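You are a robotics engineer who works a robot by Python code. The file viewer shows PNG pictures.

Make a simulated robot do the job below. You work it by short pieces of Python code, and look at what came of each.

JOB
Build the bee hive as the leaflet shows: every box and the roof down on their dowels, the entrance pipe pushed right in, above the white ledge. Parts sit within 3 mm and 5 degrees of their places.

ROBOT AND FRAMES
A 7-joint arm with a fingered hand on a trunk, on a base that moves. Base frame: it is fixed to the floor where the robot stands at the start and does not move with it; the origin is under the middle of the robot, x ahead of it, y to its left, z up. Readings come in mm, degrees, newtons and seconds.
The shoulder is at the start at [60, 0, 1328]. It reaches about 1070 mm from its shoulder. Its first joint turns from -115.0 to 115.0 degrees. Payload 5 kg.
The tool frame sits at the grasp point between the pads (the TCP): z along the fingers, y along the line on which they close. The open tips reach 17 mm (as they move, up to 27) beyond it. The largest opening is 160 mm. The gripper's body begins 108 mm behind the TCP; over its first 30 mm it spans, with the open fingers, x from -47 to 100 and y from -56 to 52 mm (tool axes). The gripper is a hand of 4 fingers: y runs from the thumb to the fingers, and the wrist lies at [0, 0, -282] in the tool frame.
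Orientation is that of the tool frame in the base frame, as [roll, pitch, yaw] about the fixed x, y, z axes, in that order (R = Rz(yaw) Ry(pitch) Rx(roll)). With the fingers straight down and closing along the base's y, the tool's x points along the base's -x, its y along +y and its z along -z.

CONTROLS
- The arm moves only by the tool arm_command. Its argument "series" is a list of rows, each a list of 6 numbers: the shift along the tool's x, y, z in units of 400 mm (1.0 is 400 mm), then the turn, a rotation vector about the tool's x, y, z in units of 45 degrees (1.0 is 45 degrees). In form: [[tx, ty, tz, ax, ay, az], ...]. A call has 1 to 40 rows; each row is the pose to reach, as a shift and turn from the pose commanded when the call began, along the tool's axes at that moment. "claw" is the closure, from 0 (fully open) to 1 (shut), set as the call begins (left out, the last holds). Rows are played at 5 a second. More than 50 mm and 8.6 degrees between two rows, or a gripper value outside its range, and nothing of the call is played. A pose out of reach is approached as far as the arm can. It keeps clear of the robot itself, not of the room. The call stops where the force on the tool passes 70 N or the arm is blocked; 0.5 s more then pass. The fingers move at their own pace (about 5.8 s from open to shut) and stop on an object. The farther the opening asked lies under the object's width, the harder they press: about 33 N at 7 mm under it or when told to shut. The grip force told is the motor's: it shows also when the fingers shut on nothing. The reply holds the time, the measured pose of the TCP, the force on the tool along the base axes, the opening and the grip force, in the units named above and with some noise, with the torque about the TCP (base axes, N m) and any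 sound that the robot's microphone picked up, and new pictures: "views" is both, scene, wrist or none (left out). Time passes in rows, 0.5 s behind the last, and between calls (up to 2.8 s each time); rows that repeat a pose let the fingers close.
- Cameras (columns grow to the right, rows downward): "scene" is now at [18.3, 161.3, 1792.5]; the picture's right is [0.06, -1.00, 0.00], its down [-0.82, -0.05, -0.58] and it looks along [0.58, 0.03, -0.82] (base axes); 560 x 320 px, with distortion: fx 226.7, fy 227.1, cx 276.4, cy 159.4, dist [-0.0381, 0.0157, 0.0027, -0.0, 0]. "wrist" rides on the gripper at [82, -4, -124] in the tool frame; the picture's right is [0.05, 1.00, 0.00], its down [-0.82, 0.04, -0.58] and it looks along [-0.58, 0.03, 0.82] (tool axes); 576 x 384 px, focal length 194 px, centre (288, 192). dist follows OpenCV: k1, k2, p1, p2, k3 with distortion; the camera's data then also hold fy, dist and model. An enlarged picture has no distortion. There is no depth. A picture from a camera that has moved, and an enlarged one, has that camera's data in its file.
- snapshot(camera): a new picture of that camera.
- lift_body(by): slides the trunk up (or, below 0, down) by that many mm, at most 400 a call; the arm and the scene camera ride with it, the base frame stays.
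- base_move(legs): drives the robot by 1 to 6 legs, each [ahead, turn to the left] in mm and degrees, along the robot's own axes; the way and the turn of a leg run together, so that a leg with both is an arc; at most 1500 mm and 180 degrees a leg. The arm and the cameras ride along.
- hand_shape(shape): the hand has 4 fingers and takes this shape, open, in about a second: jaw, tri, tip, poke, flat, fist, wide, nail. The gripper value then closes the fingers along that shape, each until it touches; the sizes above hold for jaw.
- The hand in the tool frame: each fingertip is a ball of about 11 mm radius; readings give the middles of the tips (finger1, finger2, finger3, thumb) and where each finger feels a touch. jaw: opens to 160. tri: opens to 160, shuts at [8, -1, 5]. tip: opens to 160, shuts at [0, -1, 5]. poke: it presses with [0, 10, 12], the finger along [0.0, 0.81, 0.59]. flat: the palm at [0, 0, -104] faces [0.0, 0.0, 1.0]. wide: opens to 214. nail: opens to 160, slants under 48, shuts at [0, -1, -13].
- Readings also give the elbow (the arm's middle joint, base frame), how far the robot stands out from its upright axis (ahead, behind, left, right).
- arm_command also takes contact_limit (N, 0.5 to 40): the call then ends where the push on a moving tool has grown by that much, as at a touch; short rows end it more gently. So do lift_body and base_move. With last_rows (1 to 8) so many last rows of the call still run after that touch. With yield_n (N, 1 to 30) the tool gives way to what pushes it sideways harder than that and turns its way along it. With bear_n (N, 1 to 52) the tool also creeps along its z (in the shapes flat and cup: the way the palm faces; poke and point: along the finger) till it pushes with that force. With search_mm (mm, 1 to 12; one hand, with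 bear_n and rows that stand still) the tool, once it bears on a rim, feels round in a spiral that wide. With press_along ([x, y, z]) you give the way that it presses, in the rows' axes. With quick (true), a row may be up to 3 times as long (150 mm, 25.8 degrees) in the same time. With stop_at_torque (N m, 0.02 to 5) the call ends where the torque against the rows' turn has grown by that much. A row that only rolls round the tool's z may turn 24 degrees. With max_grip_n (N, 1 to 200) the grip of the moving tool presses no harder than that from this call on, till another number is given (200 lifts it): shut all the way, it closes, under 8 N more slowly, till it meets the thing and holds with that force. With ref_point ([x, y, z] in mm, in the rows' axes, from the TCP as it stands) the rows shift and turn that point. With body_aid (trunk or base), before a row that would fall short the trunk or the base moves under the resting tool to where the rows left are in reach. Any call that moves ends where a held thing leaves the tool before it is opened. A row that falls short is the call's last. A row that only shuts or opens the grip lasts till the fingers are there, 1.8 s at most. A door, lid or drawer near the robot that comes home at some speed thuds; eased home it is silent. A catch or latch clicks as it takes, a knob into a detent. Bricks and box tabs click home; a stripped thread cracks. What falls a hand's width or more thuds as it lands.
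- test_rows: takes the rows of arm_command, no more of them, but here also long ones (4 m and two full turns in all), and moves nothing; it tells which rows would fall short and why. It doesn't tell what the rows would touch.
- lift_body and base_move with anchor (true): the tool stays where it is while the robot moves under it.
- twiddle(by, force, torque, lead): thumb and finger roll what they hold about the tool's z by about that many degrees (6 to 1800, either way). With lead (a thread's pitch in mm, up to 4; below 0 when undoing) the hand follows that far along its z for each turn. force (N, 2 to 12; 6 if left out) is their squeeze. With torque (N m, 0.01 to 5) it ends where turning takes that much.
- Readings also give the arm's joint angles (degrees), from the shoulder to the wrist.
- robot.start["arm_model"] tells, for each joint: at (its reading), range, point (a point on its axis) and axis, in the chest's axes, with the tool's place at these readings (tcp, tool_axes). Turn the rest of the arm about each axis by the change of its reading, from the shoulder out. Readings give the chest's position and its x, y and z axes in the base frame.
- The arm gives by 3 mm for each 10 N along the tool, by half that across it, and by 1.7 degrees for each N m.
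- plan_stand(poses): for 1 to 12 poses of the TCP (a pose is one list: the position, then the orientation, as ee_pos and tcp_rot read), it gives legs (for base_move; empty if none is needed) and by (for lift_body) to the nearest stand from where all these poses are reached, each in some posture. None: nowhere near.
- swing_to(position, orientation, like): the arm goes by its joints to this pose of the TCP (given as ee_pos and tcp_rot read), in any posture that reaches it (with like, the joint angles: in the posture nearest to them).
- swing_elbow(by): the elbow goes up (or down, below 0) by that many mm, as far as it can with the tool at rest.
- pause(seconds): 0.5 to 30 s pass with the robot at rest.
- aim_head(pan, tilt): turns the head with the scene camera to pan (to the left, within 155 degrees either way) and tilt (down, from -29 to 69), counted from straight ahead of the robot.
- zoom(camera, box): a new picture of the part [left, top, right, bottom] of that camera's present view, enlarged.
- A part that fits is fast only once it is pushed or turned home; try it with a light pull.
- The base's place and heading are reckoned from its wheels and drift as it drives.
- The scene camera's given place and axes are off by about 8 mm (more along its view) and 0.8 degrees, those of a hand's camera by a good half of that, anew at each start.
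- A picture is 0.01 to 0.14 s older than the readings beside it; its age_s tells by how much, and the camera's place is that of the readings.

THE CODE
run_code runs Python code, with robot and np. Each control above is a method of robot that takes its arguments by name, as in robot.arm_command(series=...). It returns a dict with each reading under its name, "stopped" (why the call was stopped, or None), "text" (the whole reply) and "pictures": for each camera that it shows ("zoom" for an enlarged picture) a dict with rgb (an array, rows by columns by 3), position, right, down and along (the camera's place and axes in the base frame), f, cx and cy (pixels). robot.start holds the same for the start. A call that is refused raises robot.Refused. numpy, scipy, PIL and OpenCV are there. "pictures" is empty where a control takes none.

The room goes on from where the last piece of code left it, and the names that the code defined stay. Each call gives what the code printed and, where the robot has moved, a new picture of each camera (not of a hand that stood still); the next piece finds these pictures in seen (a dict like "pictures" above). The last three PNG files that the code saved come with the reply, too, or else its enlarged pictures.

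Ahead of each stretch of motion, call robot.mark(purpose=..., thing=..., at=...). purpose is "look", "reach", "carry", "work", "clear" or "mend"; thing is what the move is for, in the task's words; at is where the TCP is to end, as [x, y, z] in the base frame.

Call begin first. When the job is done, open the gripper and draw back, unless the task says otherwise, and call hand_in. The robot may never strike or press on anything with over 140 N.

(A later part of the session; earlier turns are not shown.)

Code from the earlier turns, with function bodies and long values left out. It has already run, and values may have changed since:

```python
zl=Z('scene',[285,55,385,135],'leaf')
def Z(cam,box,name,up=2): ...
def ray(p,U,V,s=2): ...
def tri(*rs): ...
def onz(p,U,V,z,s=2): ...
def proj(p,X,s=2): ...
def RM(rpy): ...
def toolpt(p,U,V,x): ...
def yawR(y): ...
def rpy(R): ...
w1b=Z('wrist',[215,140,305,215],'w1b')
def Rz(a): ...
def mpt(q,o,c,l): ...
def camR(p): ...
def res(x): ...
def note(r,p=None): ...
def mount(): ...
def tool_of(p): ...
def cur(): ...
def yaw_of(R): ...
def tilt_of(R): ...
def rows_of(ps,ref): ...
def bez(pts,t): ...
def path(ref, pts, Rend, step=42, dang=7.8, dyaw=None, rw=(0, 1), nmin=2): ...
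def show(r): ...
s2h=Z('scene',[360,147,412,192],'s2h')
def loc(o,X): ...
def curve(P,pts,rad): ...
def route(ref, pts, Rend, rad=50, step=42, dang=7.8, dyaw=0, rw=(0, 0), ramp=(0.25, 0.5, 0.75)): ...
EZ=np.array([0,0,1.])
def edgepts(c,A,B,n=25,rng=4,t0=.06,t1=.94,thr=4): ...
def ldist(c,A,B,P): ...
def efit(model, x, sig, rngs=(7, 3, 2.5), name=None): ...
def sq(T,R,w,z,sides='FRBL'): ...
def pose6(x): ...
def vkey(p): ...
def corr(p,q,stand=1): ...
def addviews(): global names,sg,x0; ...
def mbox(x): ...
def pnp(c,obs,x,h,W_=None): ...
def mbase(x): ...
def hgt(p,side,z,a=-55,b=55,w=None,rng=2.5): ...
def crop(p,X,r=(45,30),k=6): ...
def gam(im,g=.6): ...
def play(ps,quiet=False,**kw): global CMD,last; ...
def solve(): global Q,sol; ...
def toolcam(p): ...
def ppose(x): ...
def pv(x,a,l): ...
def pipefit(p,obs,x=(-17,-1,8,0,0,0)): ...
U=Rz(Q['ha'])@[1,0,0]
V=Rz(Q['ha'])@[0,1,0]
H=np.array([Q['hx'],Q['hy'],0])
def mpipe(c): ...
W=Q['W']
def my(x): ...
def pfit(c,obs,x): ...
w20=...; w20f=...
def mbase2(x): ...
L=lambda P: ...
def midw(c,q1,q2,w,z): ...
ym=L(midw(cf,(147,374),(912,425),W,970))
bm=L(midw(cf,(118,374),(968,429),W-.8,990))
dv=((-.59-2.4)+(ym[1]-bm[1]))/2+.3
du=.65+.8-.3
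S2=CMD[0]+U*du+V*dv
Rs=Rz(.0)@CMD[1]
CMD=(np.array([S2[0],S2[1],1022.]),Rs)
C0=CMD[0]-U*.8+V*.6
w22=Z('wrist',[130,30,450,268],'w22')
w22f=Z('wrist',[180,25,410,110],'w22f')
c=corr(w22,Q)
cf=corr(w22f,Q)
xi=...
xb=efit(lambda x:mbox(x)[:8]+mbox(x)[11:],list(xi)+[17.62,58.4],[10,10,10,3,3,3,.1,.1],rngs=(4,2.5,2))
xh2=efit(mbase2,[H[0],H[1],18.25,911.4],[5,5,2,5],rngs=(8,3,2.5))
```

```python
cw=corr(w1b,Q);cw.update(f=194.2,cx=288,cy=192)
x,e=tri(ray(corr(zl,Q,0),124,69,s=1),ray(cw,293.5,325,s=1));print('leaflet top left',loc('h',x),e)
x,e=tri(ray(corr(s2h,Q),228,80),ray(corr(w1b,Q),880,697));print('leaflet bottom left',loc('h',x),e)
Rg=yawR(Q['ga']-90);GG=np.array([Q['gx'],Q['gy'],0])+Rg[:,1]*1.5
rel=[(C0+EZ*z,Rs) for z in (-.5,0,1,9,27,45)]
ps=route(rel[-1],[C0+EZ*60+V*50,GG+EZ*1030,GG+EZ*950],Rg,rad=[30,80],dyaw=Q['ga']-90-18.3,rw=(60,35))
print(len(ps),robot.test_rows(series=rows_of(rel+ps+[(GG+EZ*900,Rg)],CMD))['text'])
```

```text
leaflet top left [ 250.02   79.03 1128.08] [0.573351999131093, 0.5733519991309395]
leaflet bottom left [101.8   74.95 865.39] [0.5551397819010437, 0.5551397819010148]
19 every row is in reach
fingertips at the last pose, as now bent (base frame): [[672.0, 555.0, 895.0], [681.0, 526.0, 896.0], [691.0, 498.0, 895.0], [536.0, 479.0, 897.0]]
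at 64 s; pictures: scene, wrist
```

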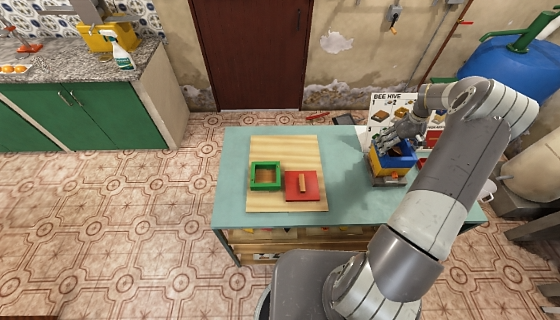

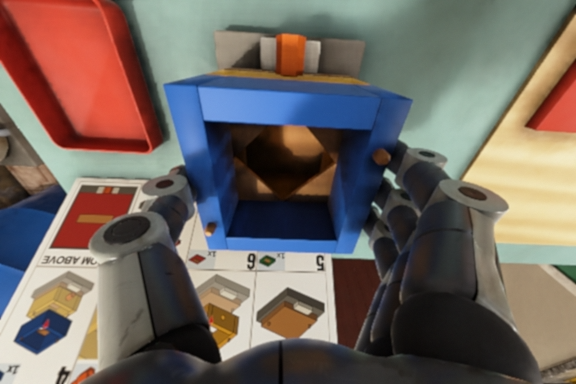

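```python
rel=[(C0+EZ*z,Rs) for z in (-.5,0,1,9,30)]
ps=route(rel[-1],[C0+EZ*85,GG+EZ*1060,GG+EZ*950],Rg,rad=[50,100],dyaw=Q['ga']-90-18.3,rw=(60,35))
robot.mark(purpose='clear',thing='blue box',at=[float(v) for v in rel[-1][0]])
r=play(rel,claw=0,quiet=True);print(r['stopped'],r['contact_force'],r['finger_gap'],r['ee_pos'])
if not r['stopped']:
    robot.mark(purpose='reach',thing='green box',at=[float(GG[0]),float(GG[1]),900.])
    r=play(ps)
    w23=Z('wrist',[170,55,420,230],'w23')
    s23=Z('scene',[362,128,425,192],'s23')
```

```text
None [-0.7, -0.7, -0.5] 160.0 [831.8, -32.0, 1053.5]
stopped: None
time_s: 70.2
ee_pos: [610.0, 504.1, 950.7]
tcp_rot: [-179.9, 0.1, 108.2]
contact_force: [-0.4, -1.2, -1.3]
moment: [0.03, -0.01, 0.01]
finger_gap: 160.0
gripper_force: 0.0
fingertips: [[30.7, 91.4, 6.7], [0.3, 90.3, 6.0], [-30.3, 91.4, 6.7], [0.0, -93.1, 4.6]]
joint angles: [-27.2, 50.7, -1.0, 96.9, -8.2, 37.7, 11.5]
elbow: [424.6, 348.9, 1541.7]
joints allow a turn about the tool's z of: [220.0, -220.0]
trunk travel left (down, up): [-938.0, 52.0]
robot x, y, heading: [117.0, 117.5, 14.0]
chest position: [119.4, 120.9, 1328.1]
camTCP [611.06 504.   950.62] yaw -71.91 tilt [-0.08, 0.08] | cmd [612.1  502.32 950.  ] -71.99 [0.0, 0.0]
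w23 (384, 576, 3) 426.0 272.6 300.6
s23 (318, 560, 3) 1112.8 -301.5 157.4
at 70 s; pictures: scene, wrist, w23.png, s23.png
```

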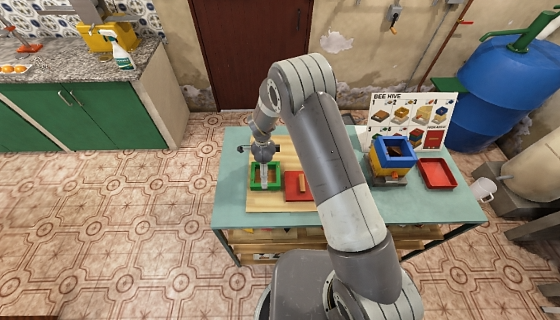

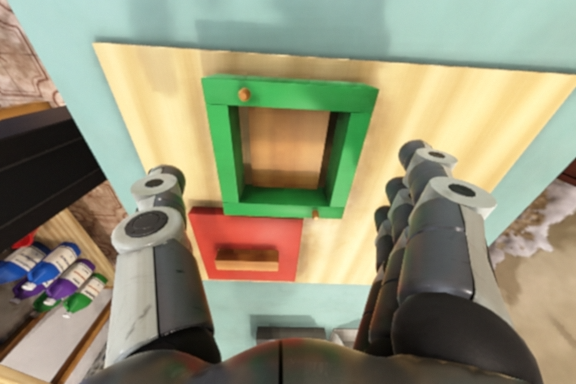

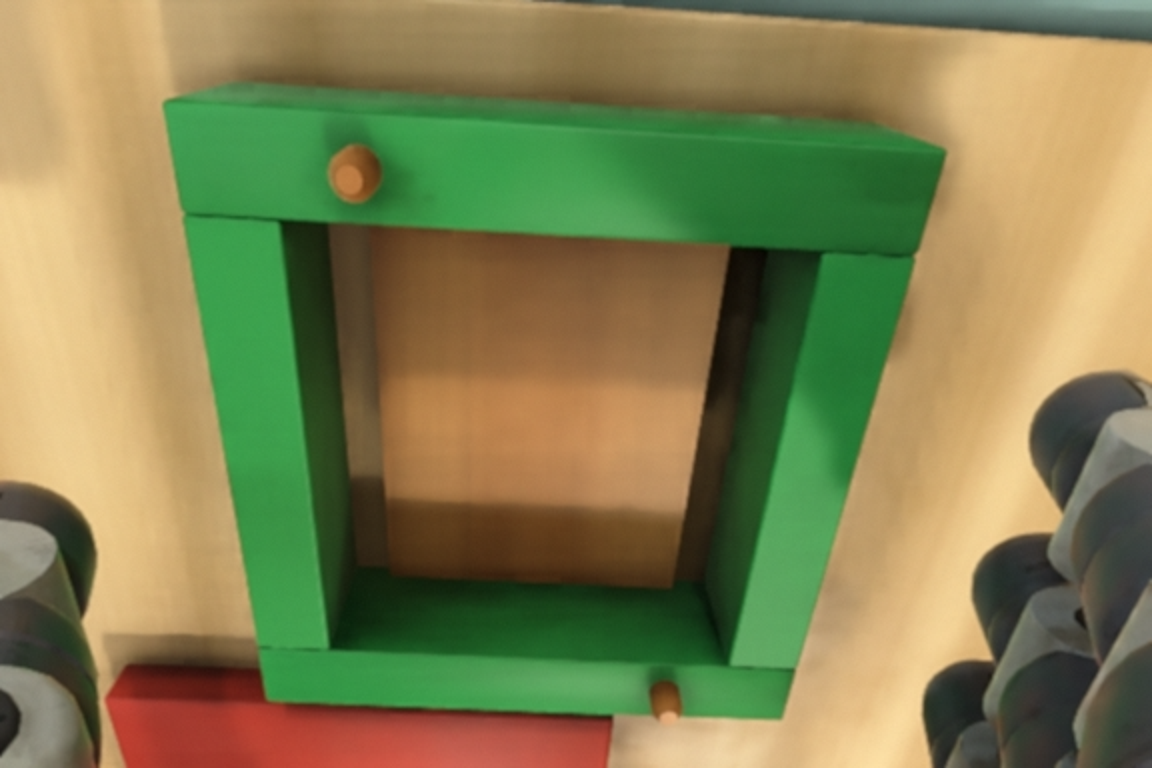

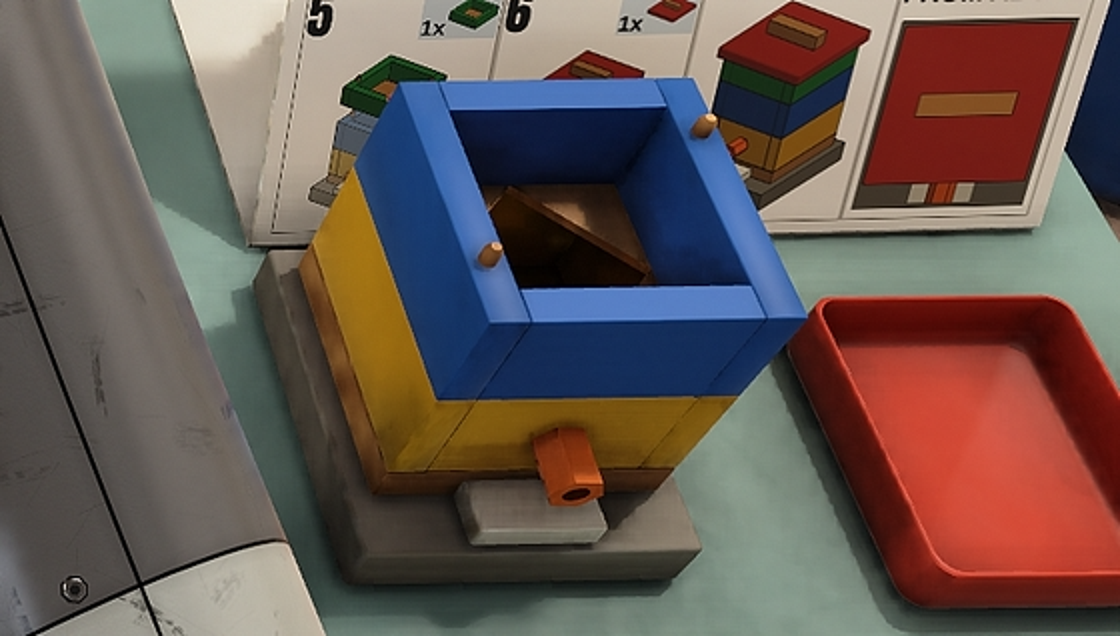

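```python
c=corr(w23,Q)
xi=pnp(c,[('FR','t',164,101),('FL','t',946,150),('BL','t',783,719),('BR','t',267,701),('FR','i',279,220),('FL','i',822,252),('BL','i',731,665),('BR','i',329,648),('FR','b',238,82),('FL','b',876,123)],[610,502,871,-72,0,0],Q['Hg'])
Pt,Rt=tool_of(w23);d=xi[:3]+Rt[:,1]*1.7-Pt;print(d)
G=CMD[0]+np.r_[d[:2],0];G[2]=900
r=play(path(CMD,[G+EZ*25,G],Rg,step=22),quiet=True);print(r['stopped'],r['contact_force'],r['ee_pos'])
if not r['stopped'] and np.linalg.norm(r['contact_force'])<4:
    r=play([CMD],claw=0.25)
    w24=Z('wrist',[130,30,450,268],'w24')
```

```text
pnp [611.73 503.14 870.5  -71.88   0.45  -0.1 ] 4.2
[  2.28  -0.33 -80.11]
None [-0.4, 1.0, 0.4] [614.0, 504.0, 902.6]
stopped: None
time_s: 72.6
ee_pos: [613.7, 503.8, 902.5]
tcp_rot: [-180.0, 0.1, 108.2]
contact_force: [-0.2, -0.6, 0.7]
mean force: [-0.32, -0.09, 0.05]
moment: [0.03, -0.01, 0.03]
finger_gap: 134.0
gripper_force: 33.3
fingertips: [[29.9, 75.1, 7.2], [0.2, 74.9, 6.7], [-30.1, 75.7, 7.7], [0.1, -78.0, 5.8]]
touch: [[30.9, 67.9, 6.8], [-0.5, 68.5, 7.8], [-30.1, 66.7, 7.7], [0.3, -67.7, -0.1]]
joint angles: [-26.7, 56.6, -0.8, 94.4, -7.2, 33.6, 12.3]
elbow: [441.1, 357.0, 1509.1]
joints allow a turn about the tool's z of: [220.0, -220.0]
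trunk travel left (down, up): [-938.0, 52.0]
robot x, y, heading: [117.0, 117.5, 14.0]
chest position: [119.4, 121.1, 1328.1]
camTCP [612.65 503.47 902.96] yaw -71.9 tilt [-0.05, 0.07] | cmd [614.38 501.99 900.  ] -71.99 [0.0, 0.0]
w24 (384, 576, 3) 313.3 284.8 261.4
at 73 s; pictures: scene, wrist, w24.png
```

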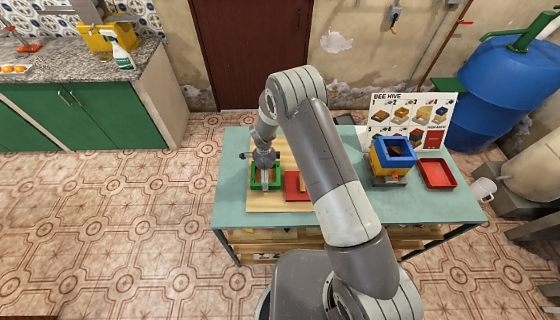

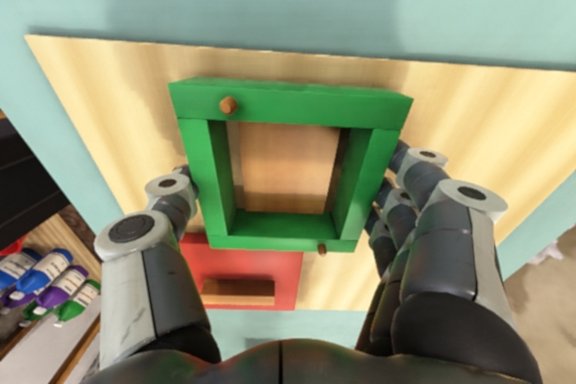

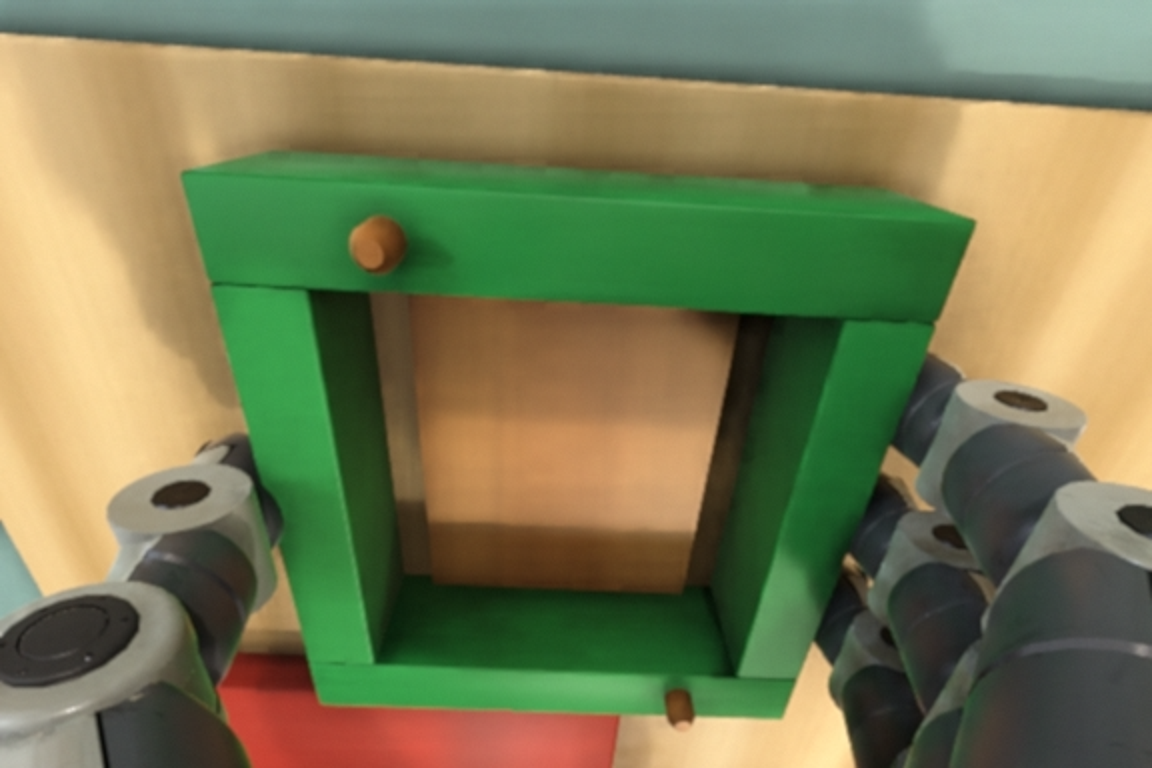

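```python
S3=np.array([835.0,-33.6,0])+U*1.0;Rs=yawR(18.25-90-.1)
robot.mark(purpose='carry',thing='green box',at=[float(S3[0]),float(S3[1]),1062.])
ps=route(CMD,[CMD[0]+EZ*110,S3+V*190-U*10+EZ*1108,S3+EZ*1108,S3+EZ*1082],Rs,rad=[75,100,35],rw=(60,60))
t=robot.test_rows(series=rows_of(ps,CMD))['text'];print(len(ps),t)
if t.startswith('every'):
    r=play(ps)
    w25=Z('wrist',[130,30,450,268],'w25')
    w25f=Z('wrist',[170,25,420,110],'w25f')
    s25=Z('scene',[360,115,430,192],'s25')
```

```text
20 every row is in reach
fingertips at the last pose, as now bent (base frame): [[897.0, 20.0, 1076.0], [907.0, -9.0, 1076.0], [916.0, -37.0, 1075.0], [761.0, -57.0, 1077.0]]
stopped: None
time_s: 77.0
ee_pos: [833.9, -33.2, 1082.9]
tcp_rot: [-179.8, 0.0, 108.2]
contact_force: [0.1, -0.3, -2.3]
moment: [0.04, 0.01, 0.02]
finger_gap: 134.2
gripper_force: 33.0
fingertips: [[29.9, 75.1, 7.2], [0.2, 74.9, 6.7], [-30.1, 75.7, 7.7], [0.1, -78.0, 5.8]]
touch: [[29.8, 68.4, 7.1], [0.2, 67.8, 7.1], [-29.7, 68.2, 8.4], [0.6, -68.5, 0.4]]
joint angles: [26.6, 51.0, -3.2, 71.5, -15.7, 67.8, -52.8]
elbow: [495.8, 62.0, 1541.5]
joints allow a turn about the tool's z of: [300.0, -140.0]
trunk travel left (down, up): [-938.0, 52.0]
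robot x, y, heading: [117.0, 117.5, 14.0]
chest position: [119.6, 120.9, 1328.1]
camTCP [ 832.95  -32.44 1082.92] yaw -71.88 tilt [-0.15, 0.06] | cmd [ 835.95  -33.29 1082.  ] -71.85 [0.0, 0.0]
w25 (384, 576, 3) 313.3 284.8 261.4
w25f (384, 576, 3) 447.3 271.9 442.4
s25 (318, 560, 3) 922.8 -209.0 184.8
at 77 s; pictures: scene, wrist, w25.png, w25f.png, s25.png
```

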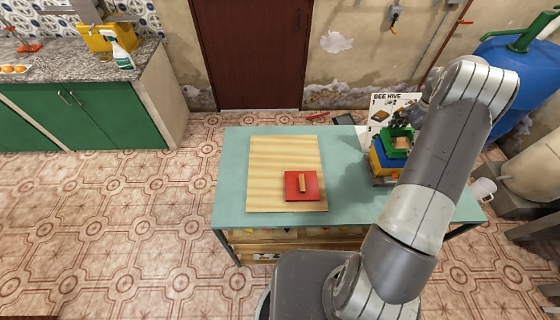

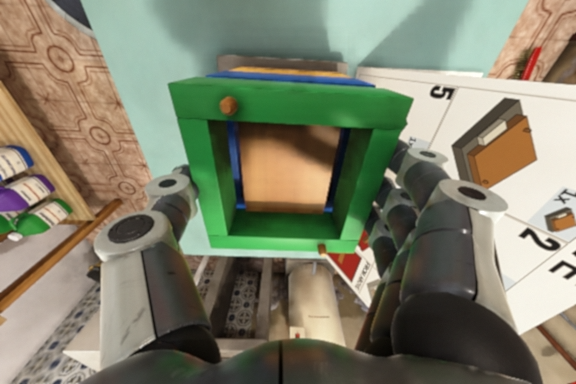

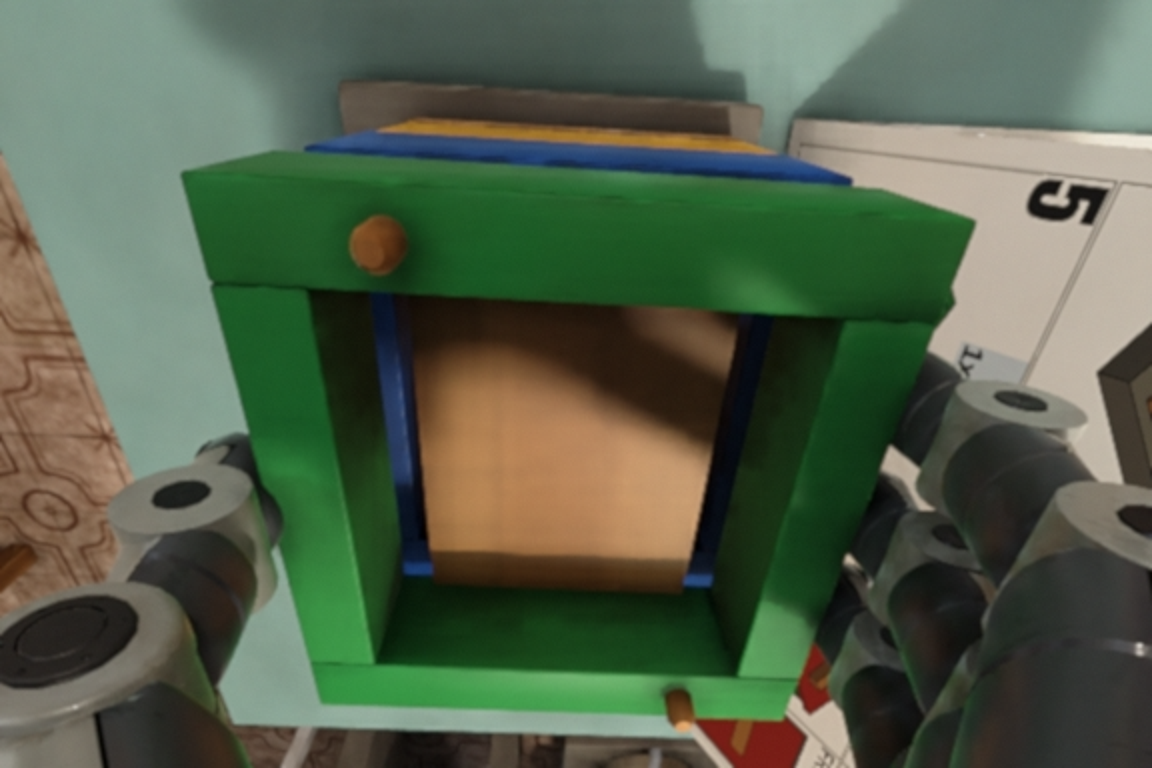

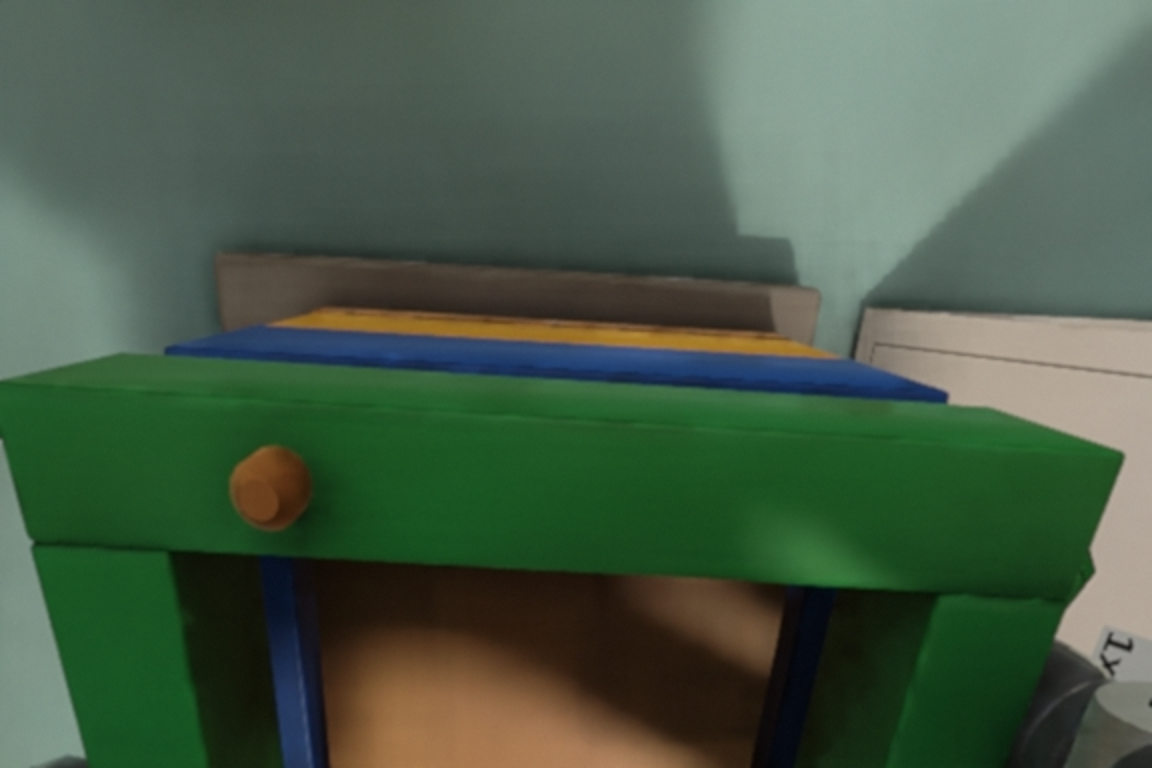

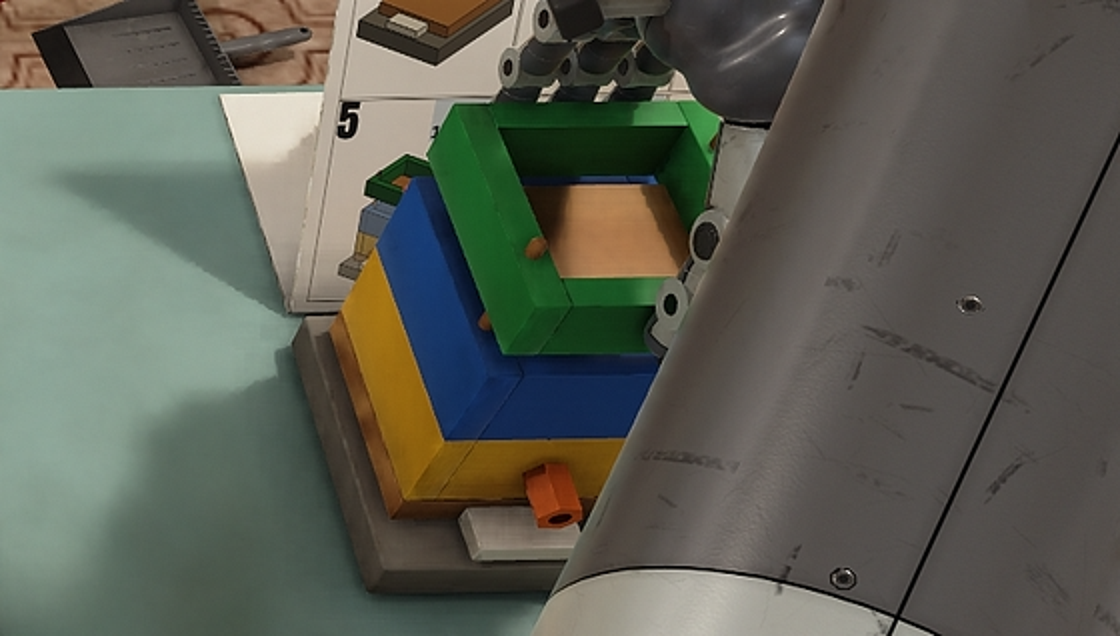

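```python
c=corr(w25,Q);cf=corr(w25f,Q)
xi=pnp(c,[('FR','t',182,172),('FL','t',976,220),('BL','t',783,721),('BR','t',322,704),('FR','i',308,289),('FL','i',843,319),('BL','i',738,676),('BR','i',375,663),('FR','b',273,150),('FL','b',878,188)],[832,-33,1054,-72,0,0],Q['Hg'])
xb=efit(lambda x:mbox(x)[:8]+mbox(x)[11:],list(xi)+[17.62,38.8],[10,10,10,3,3,3,.1,.1],rngs=(2.5,2));print('box',xb)
ca=Z('wrist',[165,45,261,109],'ca');cb=Z('wrist',[325,50,421,114],'cb')
```

```text
pnp [ 832.89  -32.04 1051.1   -71.84   -0.02   -0.25] 4.0
edges [(2, 0.34), (23, -0.05), (23, -0.12), (21, 0.02), (25, -0.06), (25, -0.02), (25, 0.1), (25, -0.04), (25, -0.01)]
box [ 832.84  -31.86 1047.91  -71.85    0.24   -0.     17.49   42.55]
ca (384, 576, 3) 1165.0 738.0 882.0
cb (384, 576, 3) 1165.0 -222.0 852.0
at 77 s; pictures: ca.png, cb.png
```

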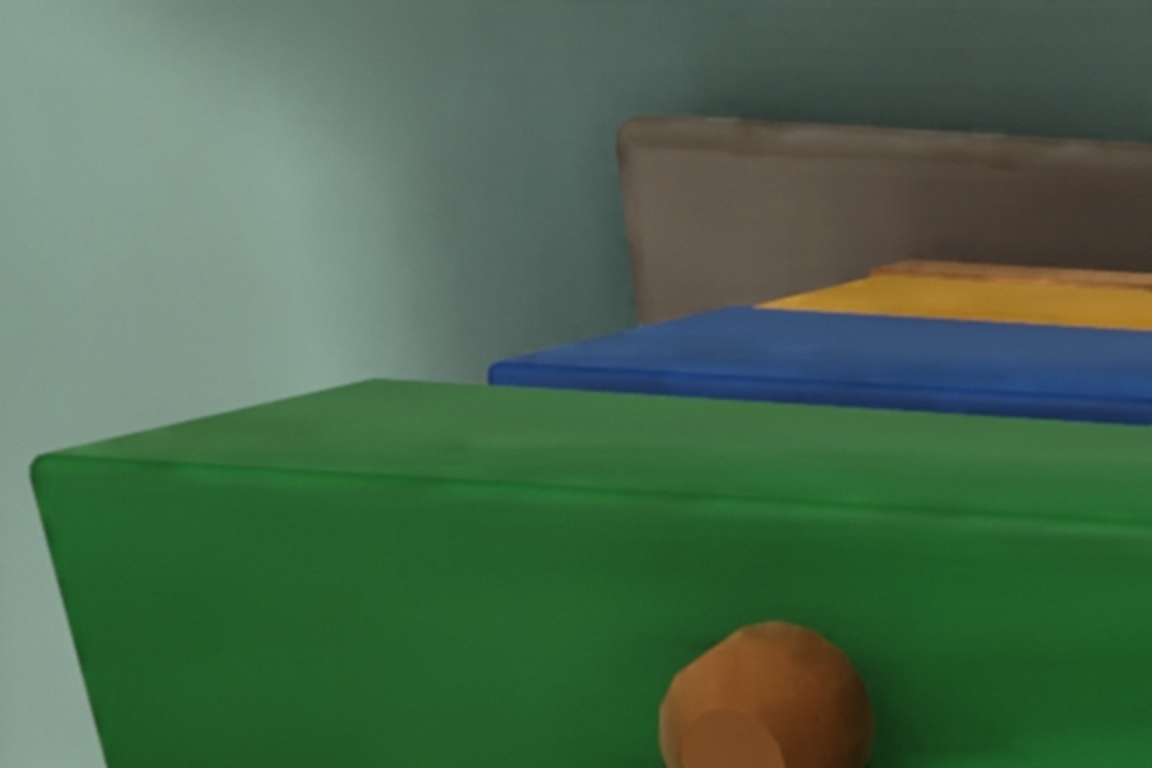

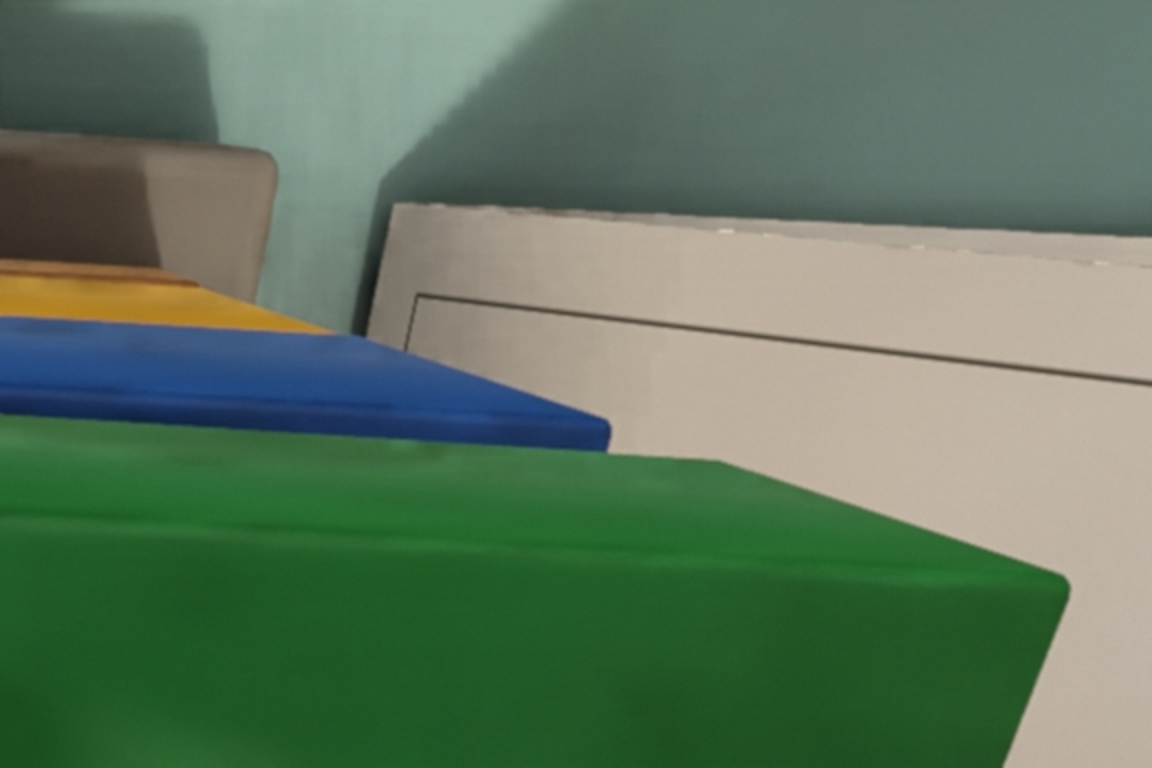

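```python
def pair(q1,q2,w=None,A_=None,B_=None):
    w=w or W;c1=corr(A_ or ca,Q);c2=corr(B_ or cb,Q);z=1000
    for _ in range(4):
        A,B=onz(c1,*q1,z),onz(c2,*q2,z);d=c1['position'][2]-z;z=c1['position'][2]-d*w/np.linalg.norm(A-B)
    return loc('h',(A+B)/2),np.degrees(np.arctan2(*(B-A)[1::-1]))
for nm,q1,q2 in [('blue top',(486,363),(613,422)),('green top',(29,456),(1074,580)),('green bot',(372,378),(722,461)),('blue bot',(730,305),(362,336)),('base top',(870,269),(199,283))]: print(nm,*pair(q1,q2))
print(loc('h',xb[:3]),loc('h',xi[:3]))
```

```text
blue top [  -1.27   66.85 1032.51] 18.31298066585729
green top [  -1.47   67.14 1090.4 ] 18.027591983435578
green bot [  -1.5    67.1  1050.79] 18.051820314074877
blue bot [ -0.96  66.85 972.7 ] 18.33511108295472
base top [ -1.57  66.84 912.63] 18.33333577440173
[  -1.68   -0.35 1047.91] [  -1.69   -0.53 1051.1 ]
at 77 s; pictures: none, as the robot has not moved
```

```python
S3=CMD[0]-V*.1;S3[2]=1063.;Rs=Rz(.27)@CMD[1]
r=play([(S3+EZ*z,Rs) for z in (14,10,7,4,1,-1,-3,-5)],contact_limit=8)
ca=Z('wrist',[165,45,261,109],'ca');cb=Z('wrist',[325,50,421,114],'cb')
s26=Z('scene',[360,120,425,192],'s26')
```

```text
stopped: stopped in row 8: the force on the tool changed by as much as was asked; the commanded pose now lies on the row's line, as far along as the tool got
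time_s: 79.2
ee_pos: [835.5, -32.0, 1064.0]
tcp_rot: [-179.9, 0.0, 108.7]
contact_force: [0.9, 0.4, 1.7]
moment: [0.0, -0.03, 0.0]
finger_gap: 133.1
gripper_force: 32.6
fingertips: [[29.9, 75.1, 7.2], [0.2, 74.9, 6.7], [-29.5, 75.3, 7.0], [0.1, -78.0, 5.8]]
touch: [[30.5, 68.3, 7.1], [0.5, 68.0, 7.6], [-30.2, 67.1, 7.6], [0.3, -69.3, -0.8]]
joint angles: [26.7, 52.4, -2.9, 71.7, -15.1, 65.7, -52.5]
elbow: [498.3, 59.9, 1532.9]
joints allow a turn about the tool's z of: [300.0, -140.0]
trunk travel left (down, up): [-938.0, 52.0]
robot x, y, heading: [117.0, 117.5, 14.0]
chest position: [119.4, 120.8, 1328.0]
stopped in row 8: the force on the tool changed by as much as was asked; the commanded pose now lies on the row's line, as far along as the tool got
camTCP [ 834.24  -32.45 1063.76] yaw -71.47 tilt [-0.04, 0.14] | cmd [ 835.98  -33.38 1058.  ] -71.58 [0.0, 0.0]
ca (384, 576, 3) 1165.0 738.0 882.0
cb (384, 576, 3) 1165.0 -222.0 852.0
s26 (318, 560, 3) 987.8 -232.1 175.5
at 79 s; pictures: scene, wrist, ca.png, cb.png, s26.png
```

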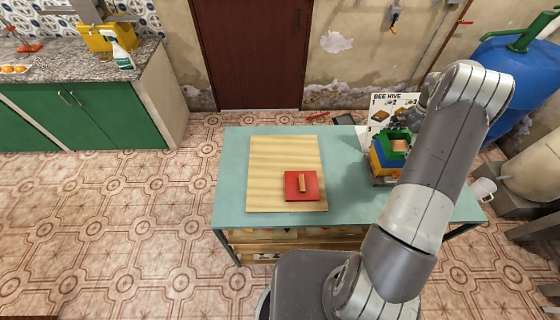

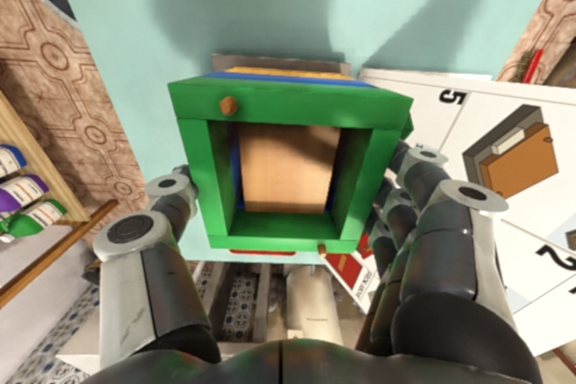

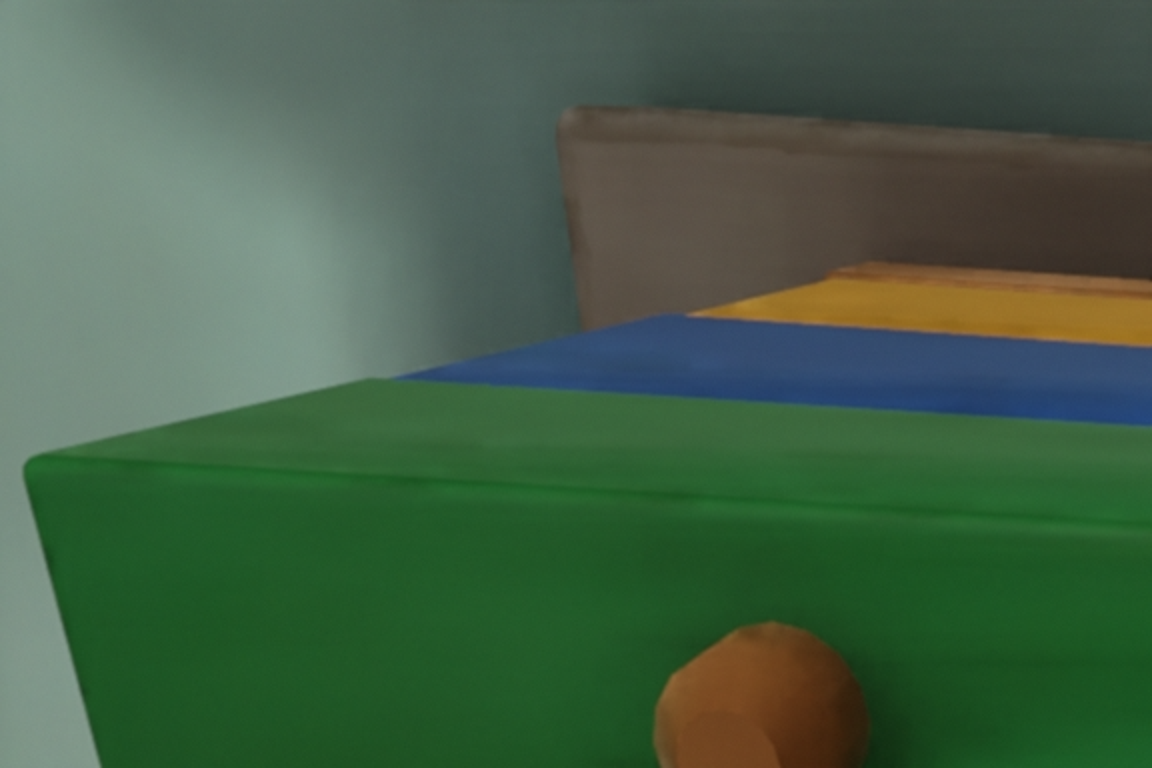

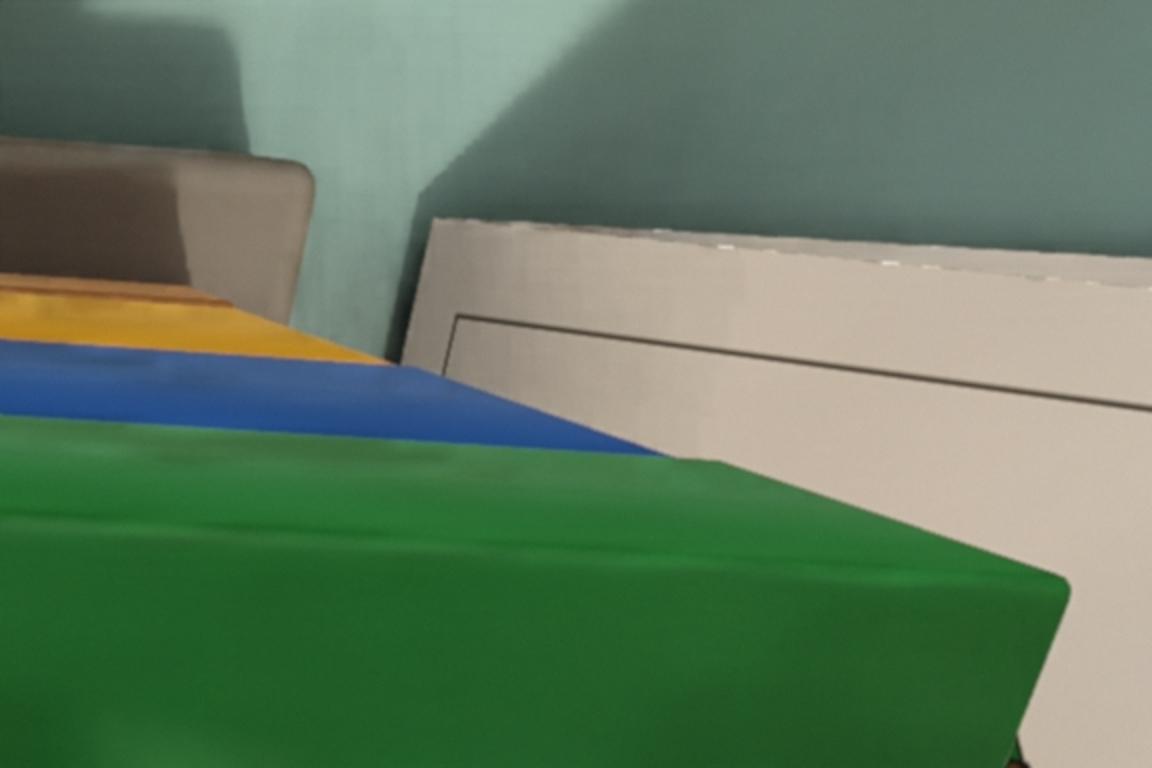

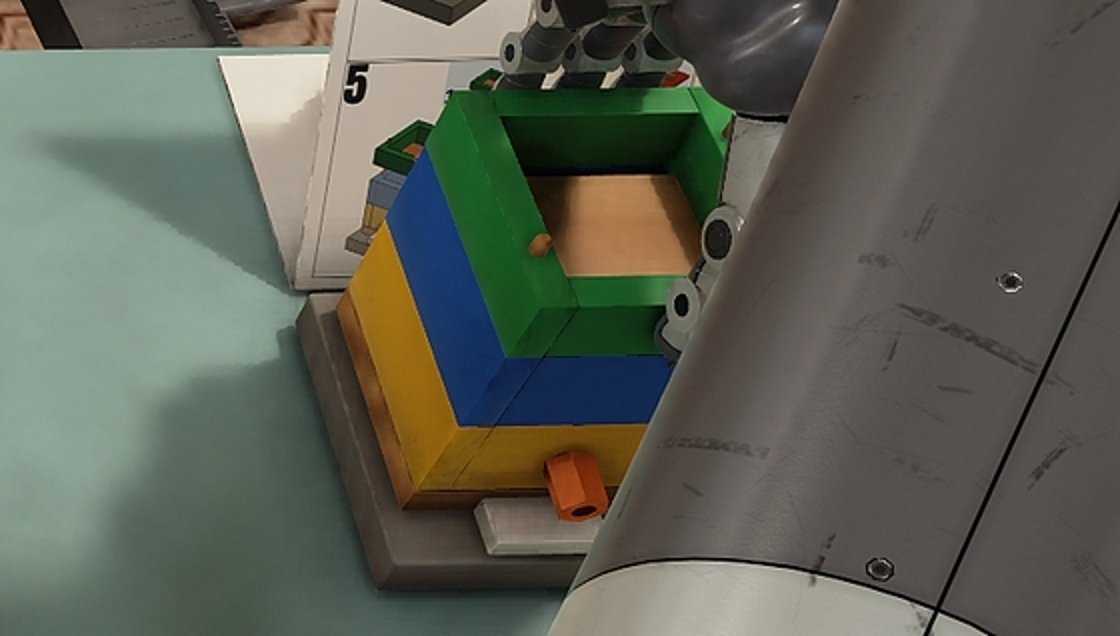

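```python
C0=np.array([S3[0],S3[1],1062.6]);CMD=(C0,Rs)
robot.mark(purpose='work',thing='green box',at=[float(v) for v in C0])
r=play([(C0-EZ*3,Rs),(C0-EZ*6,Rs)],quiet=True);print(r['stopped'],r['contact_force'],r['ee_pos'])
rel=[(C0+EZ*z,Rs) for z in (0,.5,1.5,9,25,40)]
robot.mark(purpose='clear',thing='green box',at=[float(v) for v in rel[-1][0]])
r=play(rel,claw=0.03)
ca27=Z('wrist',[185,40,281,104],'ca27');cb27=Z('wrist',[305,45,401,109],'cb27')
Rr=yawR(Q['ra']);GR=np.array([Q['rx']+1,Q['ry']-1,0])+Rr[:,1]*1.2
ps=route(CMD,[C0+EZ*85,C0+EZ*75+V*130-U*50,GR+EZ*1030,GR+EZ*950],Rr,rad=[35,70,60],dyaw=Q['ra']-yaw_of(Rs),rw=(40,35))
t=robot.test_rows(series=rows_of(ps,CMD))['text'];print(len(ps),t)
if t.startswith('every') and not r['stopped']:
    robot.mark(purpose='reach',thing='roof',at=[float(GR[0]),float(GR[1]),906.])
    r=play(ps,claw=1-50/160)
    w28=Z('wrist',[160,50,430,230],'w28')
```

```text
None [-1.2, 0.2, 10.5] [835.6, -32.0, 1063.6]
stopped: None
time_s: 81.4
ee_pos: [835.1, -33.4, 1104.9]
tcp_rot: [-179.9, 0.1, 108.7]
contact_force: [0.0, -0.2, 0.9]
moment: [-0.01, -0.03, -0.02]
finger_gap: 155.3
gripper_force: 0.0
fingertips: [[29.6, 88.2, 6.9], [0.3, 87.6, 7.1], [-29.9, 88.1, 6.1], [-0.7, -90.1, 3.8]]
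joint angles: [26.4, 49.3, -3.2, 71.2, -16.5, 70.0, -53.9]
elbow: [489.1, 67.5, 1552.0]
joints allow a turn about the tool's z of: [300.0, -130.0]
trunk travel left (down, up): [-938.0, 52.0]
robot x, y, heading: [117.0, 117.5, 14.0]
chest position: [119.8, 122.1, 1329.3]
camTCP [ 832.97  -31.88 1105.78] yaw -71.34 tilt [0.04, 0.01] | cmd [ 835.98  -33.38 1102.6 ] -71.58 [0.0, 0.0]
ca27 (384, 576, 3) 1165.0 618.0 912.0
cb27 (384, 576, 3) 1165.0 -102.0 882.0
17 every row is in reach
fingertips at the last pose, as now bent (base frame): [[559.0, 406.0, 945.0], [588.0, 415.0, 945.0], [616.0, 424.0, 946.0], [643.0, 246.0, 948.0]]
stopped: None
time_s: 85.1
ee_pos: [614.3, 331.7, 952.6]
tcp_rot: [-179.8, 0.0, -161.7]
contact_force: [0.1, -0.5, 0.5]
moment: [0.01, -0.01, -0.01]
finger_gap: 50.5
gripper_force: 0.0
fingertips: [[30.3, 35.1, 6.5], [-0.4, 34.7, 6.0], [-30.3, 36.2, 6.1], [0.4, -37.6, 3.6]]
joint angles: [1.3, 44.2, 13.3, 114.6, -30.8, 27.6, -71.0]
elbow: [463.9, 210.8, 1578.8]
joints allow a turn about the tool's z of: [330.0, -120.0]
trunk travel left (down, up): [-938.0, 52.0]
robot x, y, heading: [117.0, 117.5, 14.0]
chest position: [120.8, 120.3, 1328.7]
camTCP [614.74 330.72 952.89] yaw 18.19 tilt [0.0, -0.16] | cmd [616.01 330.41 950.  ] 18.05 [0.0, 0.0]
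w28 (384, 576, 3) 414.2 273.1 302.9
at 85 s; pictures: scene, wrist, ca27.png, cb27.png, w28.png
```

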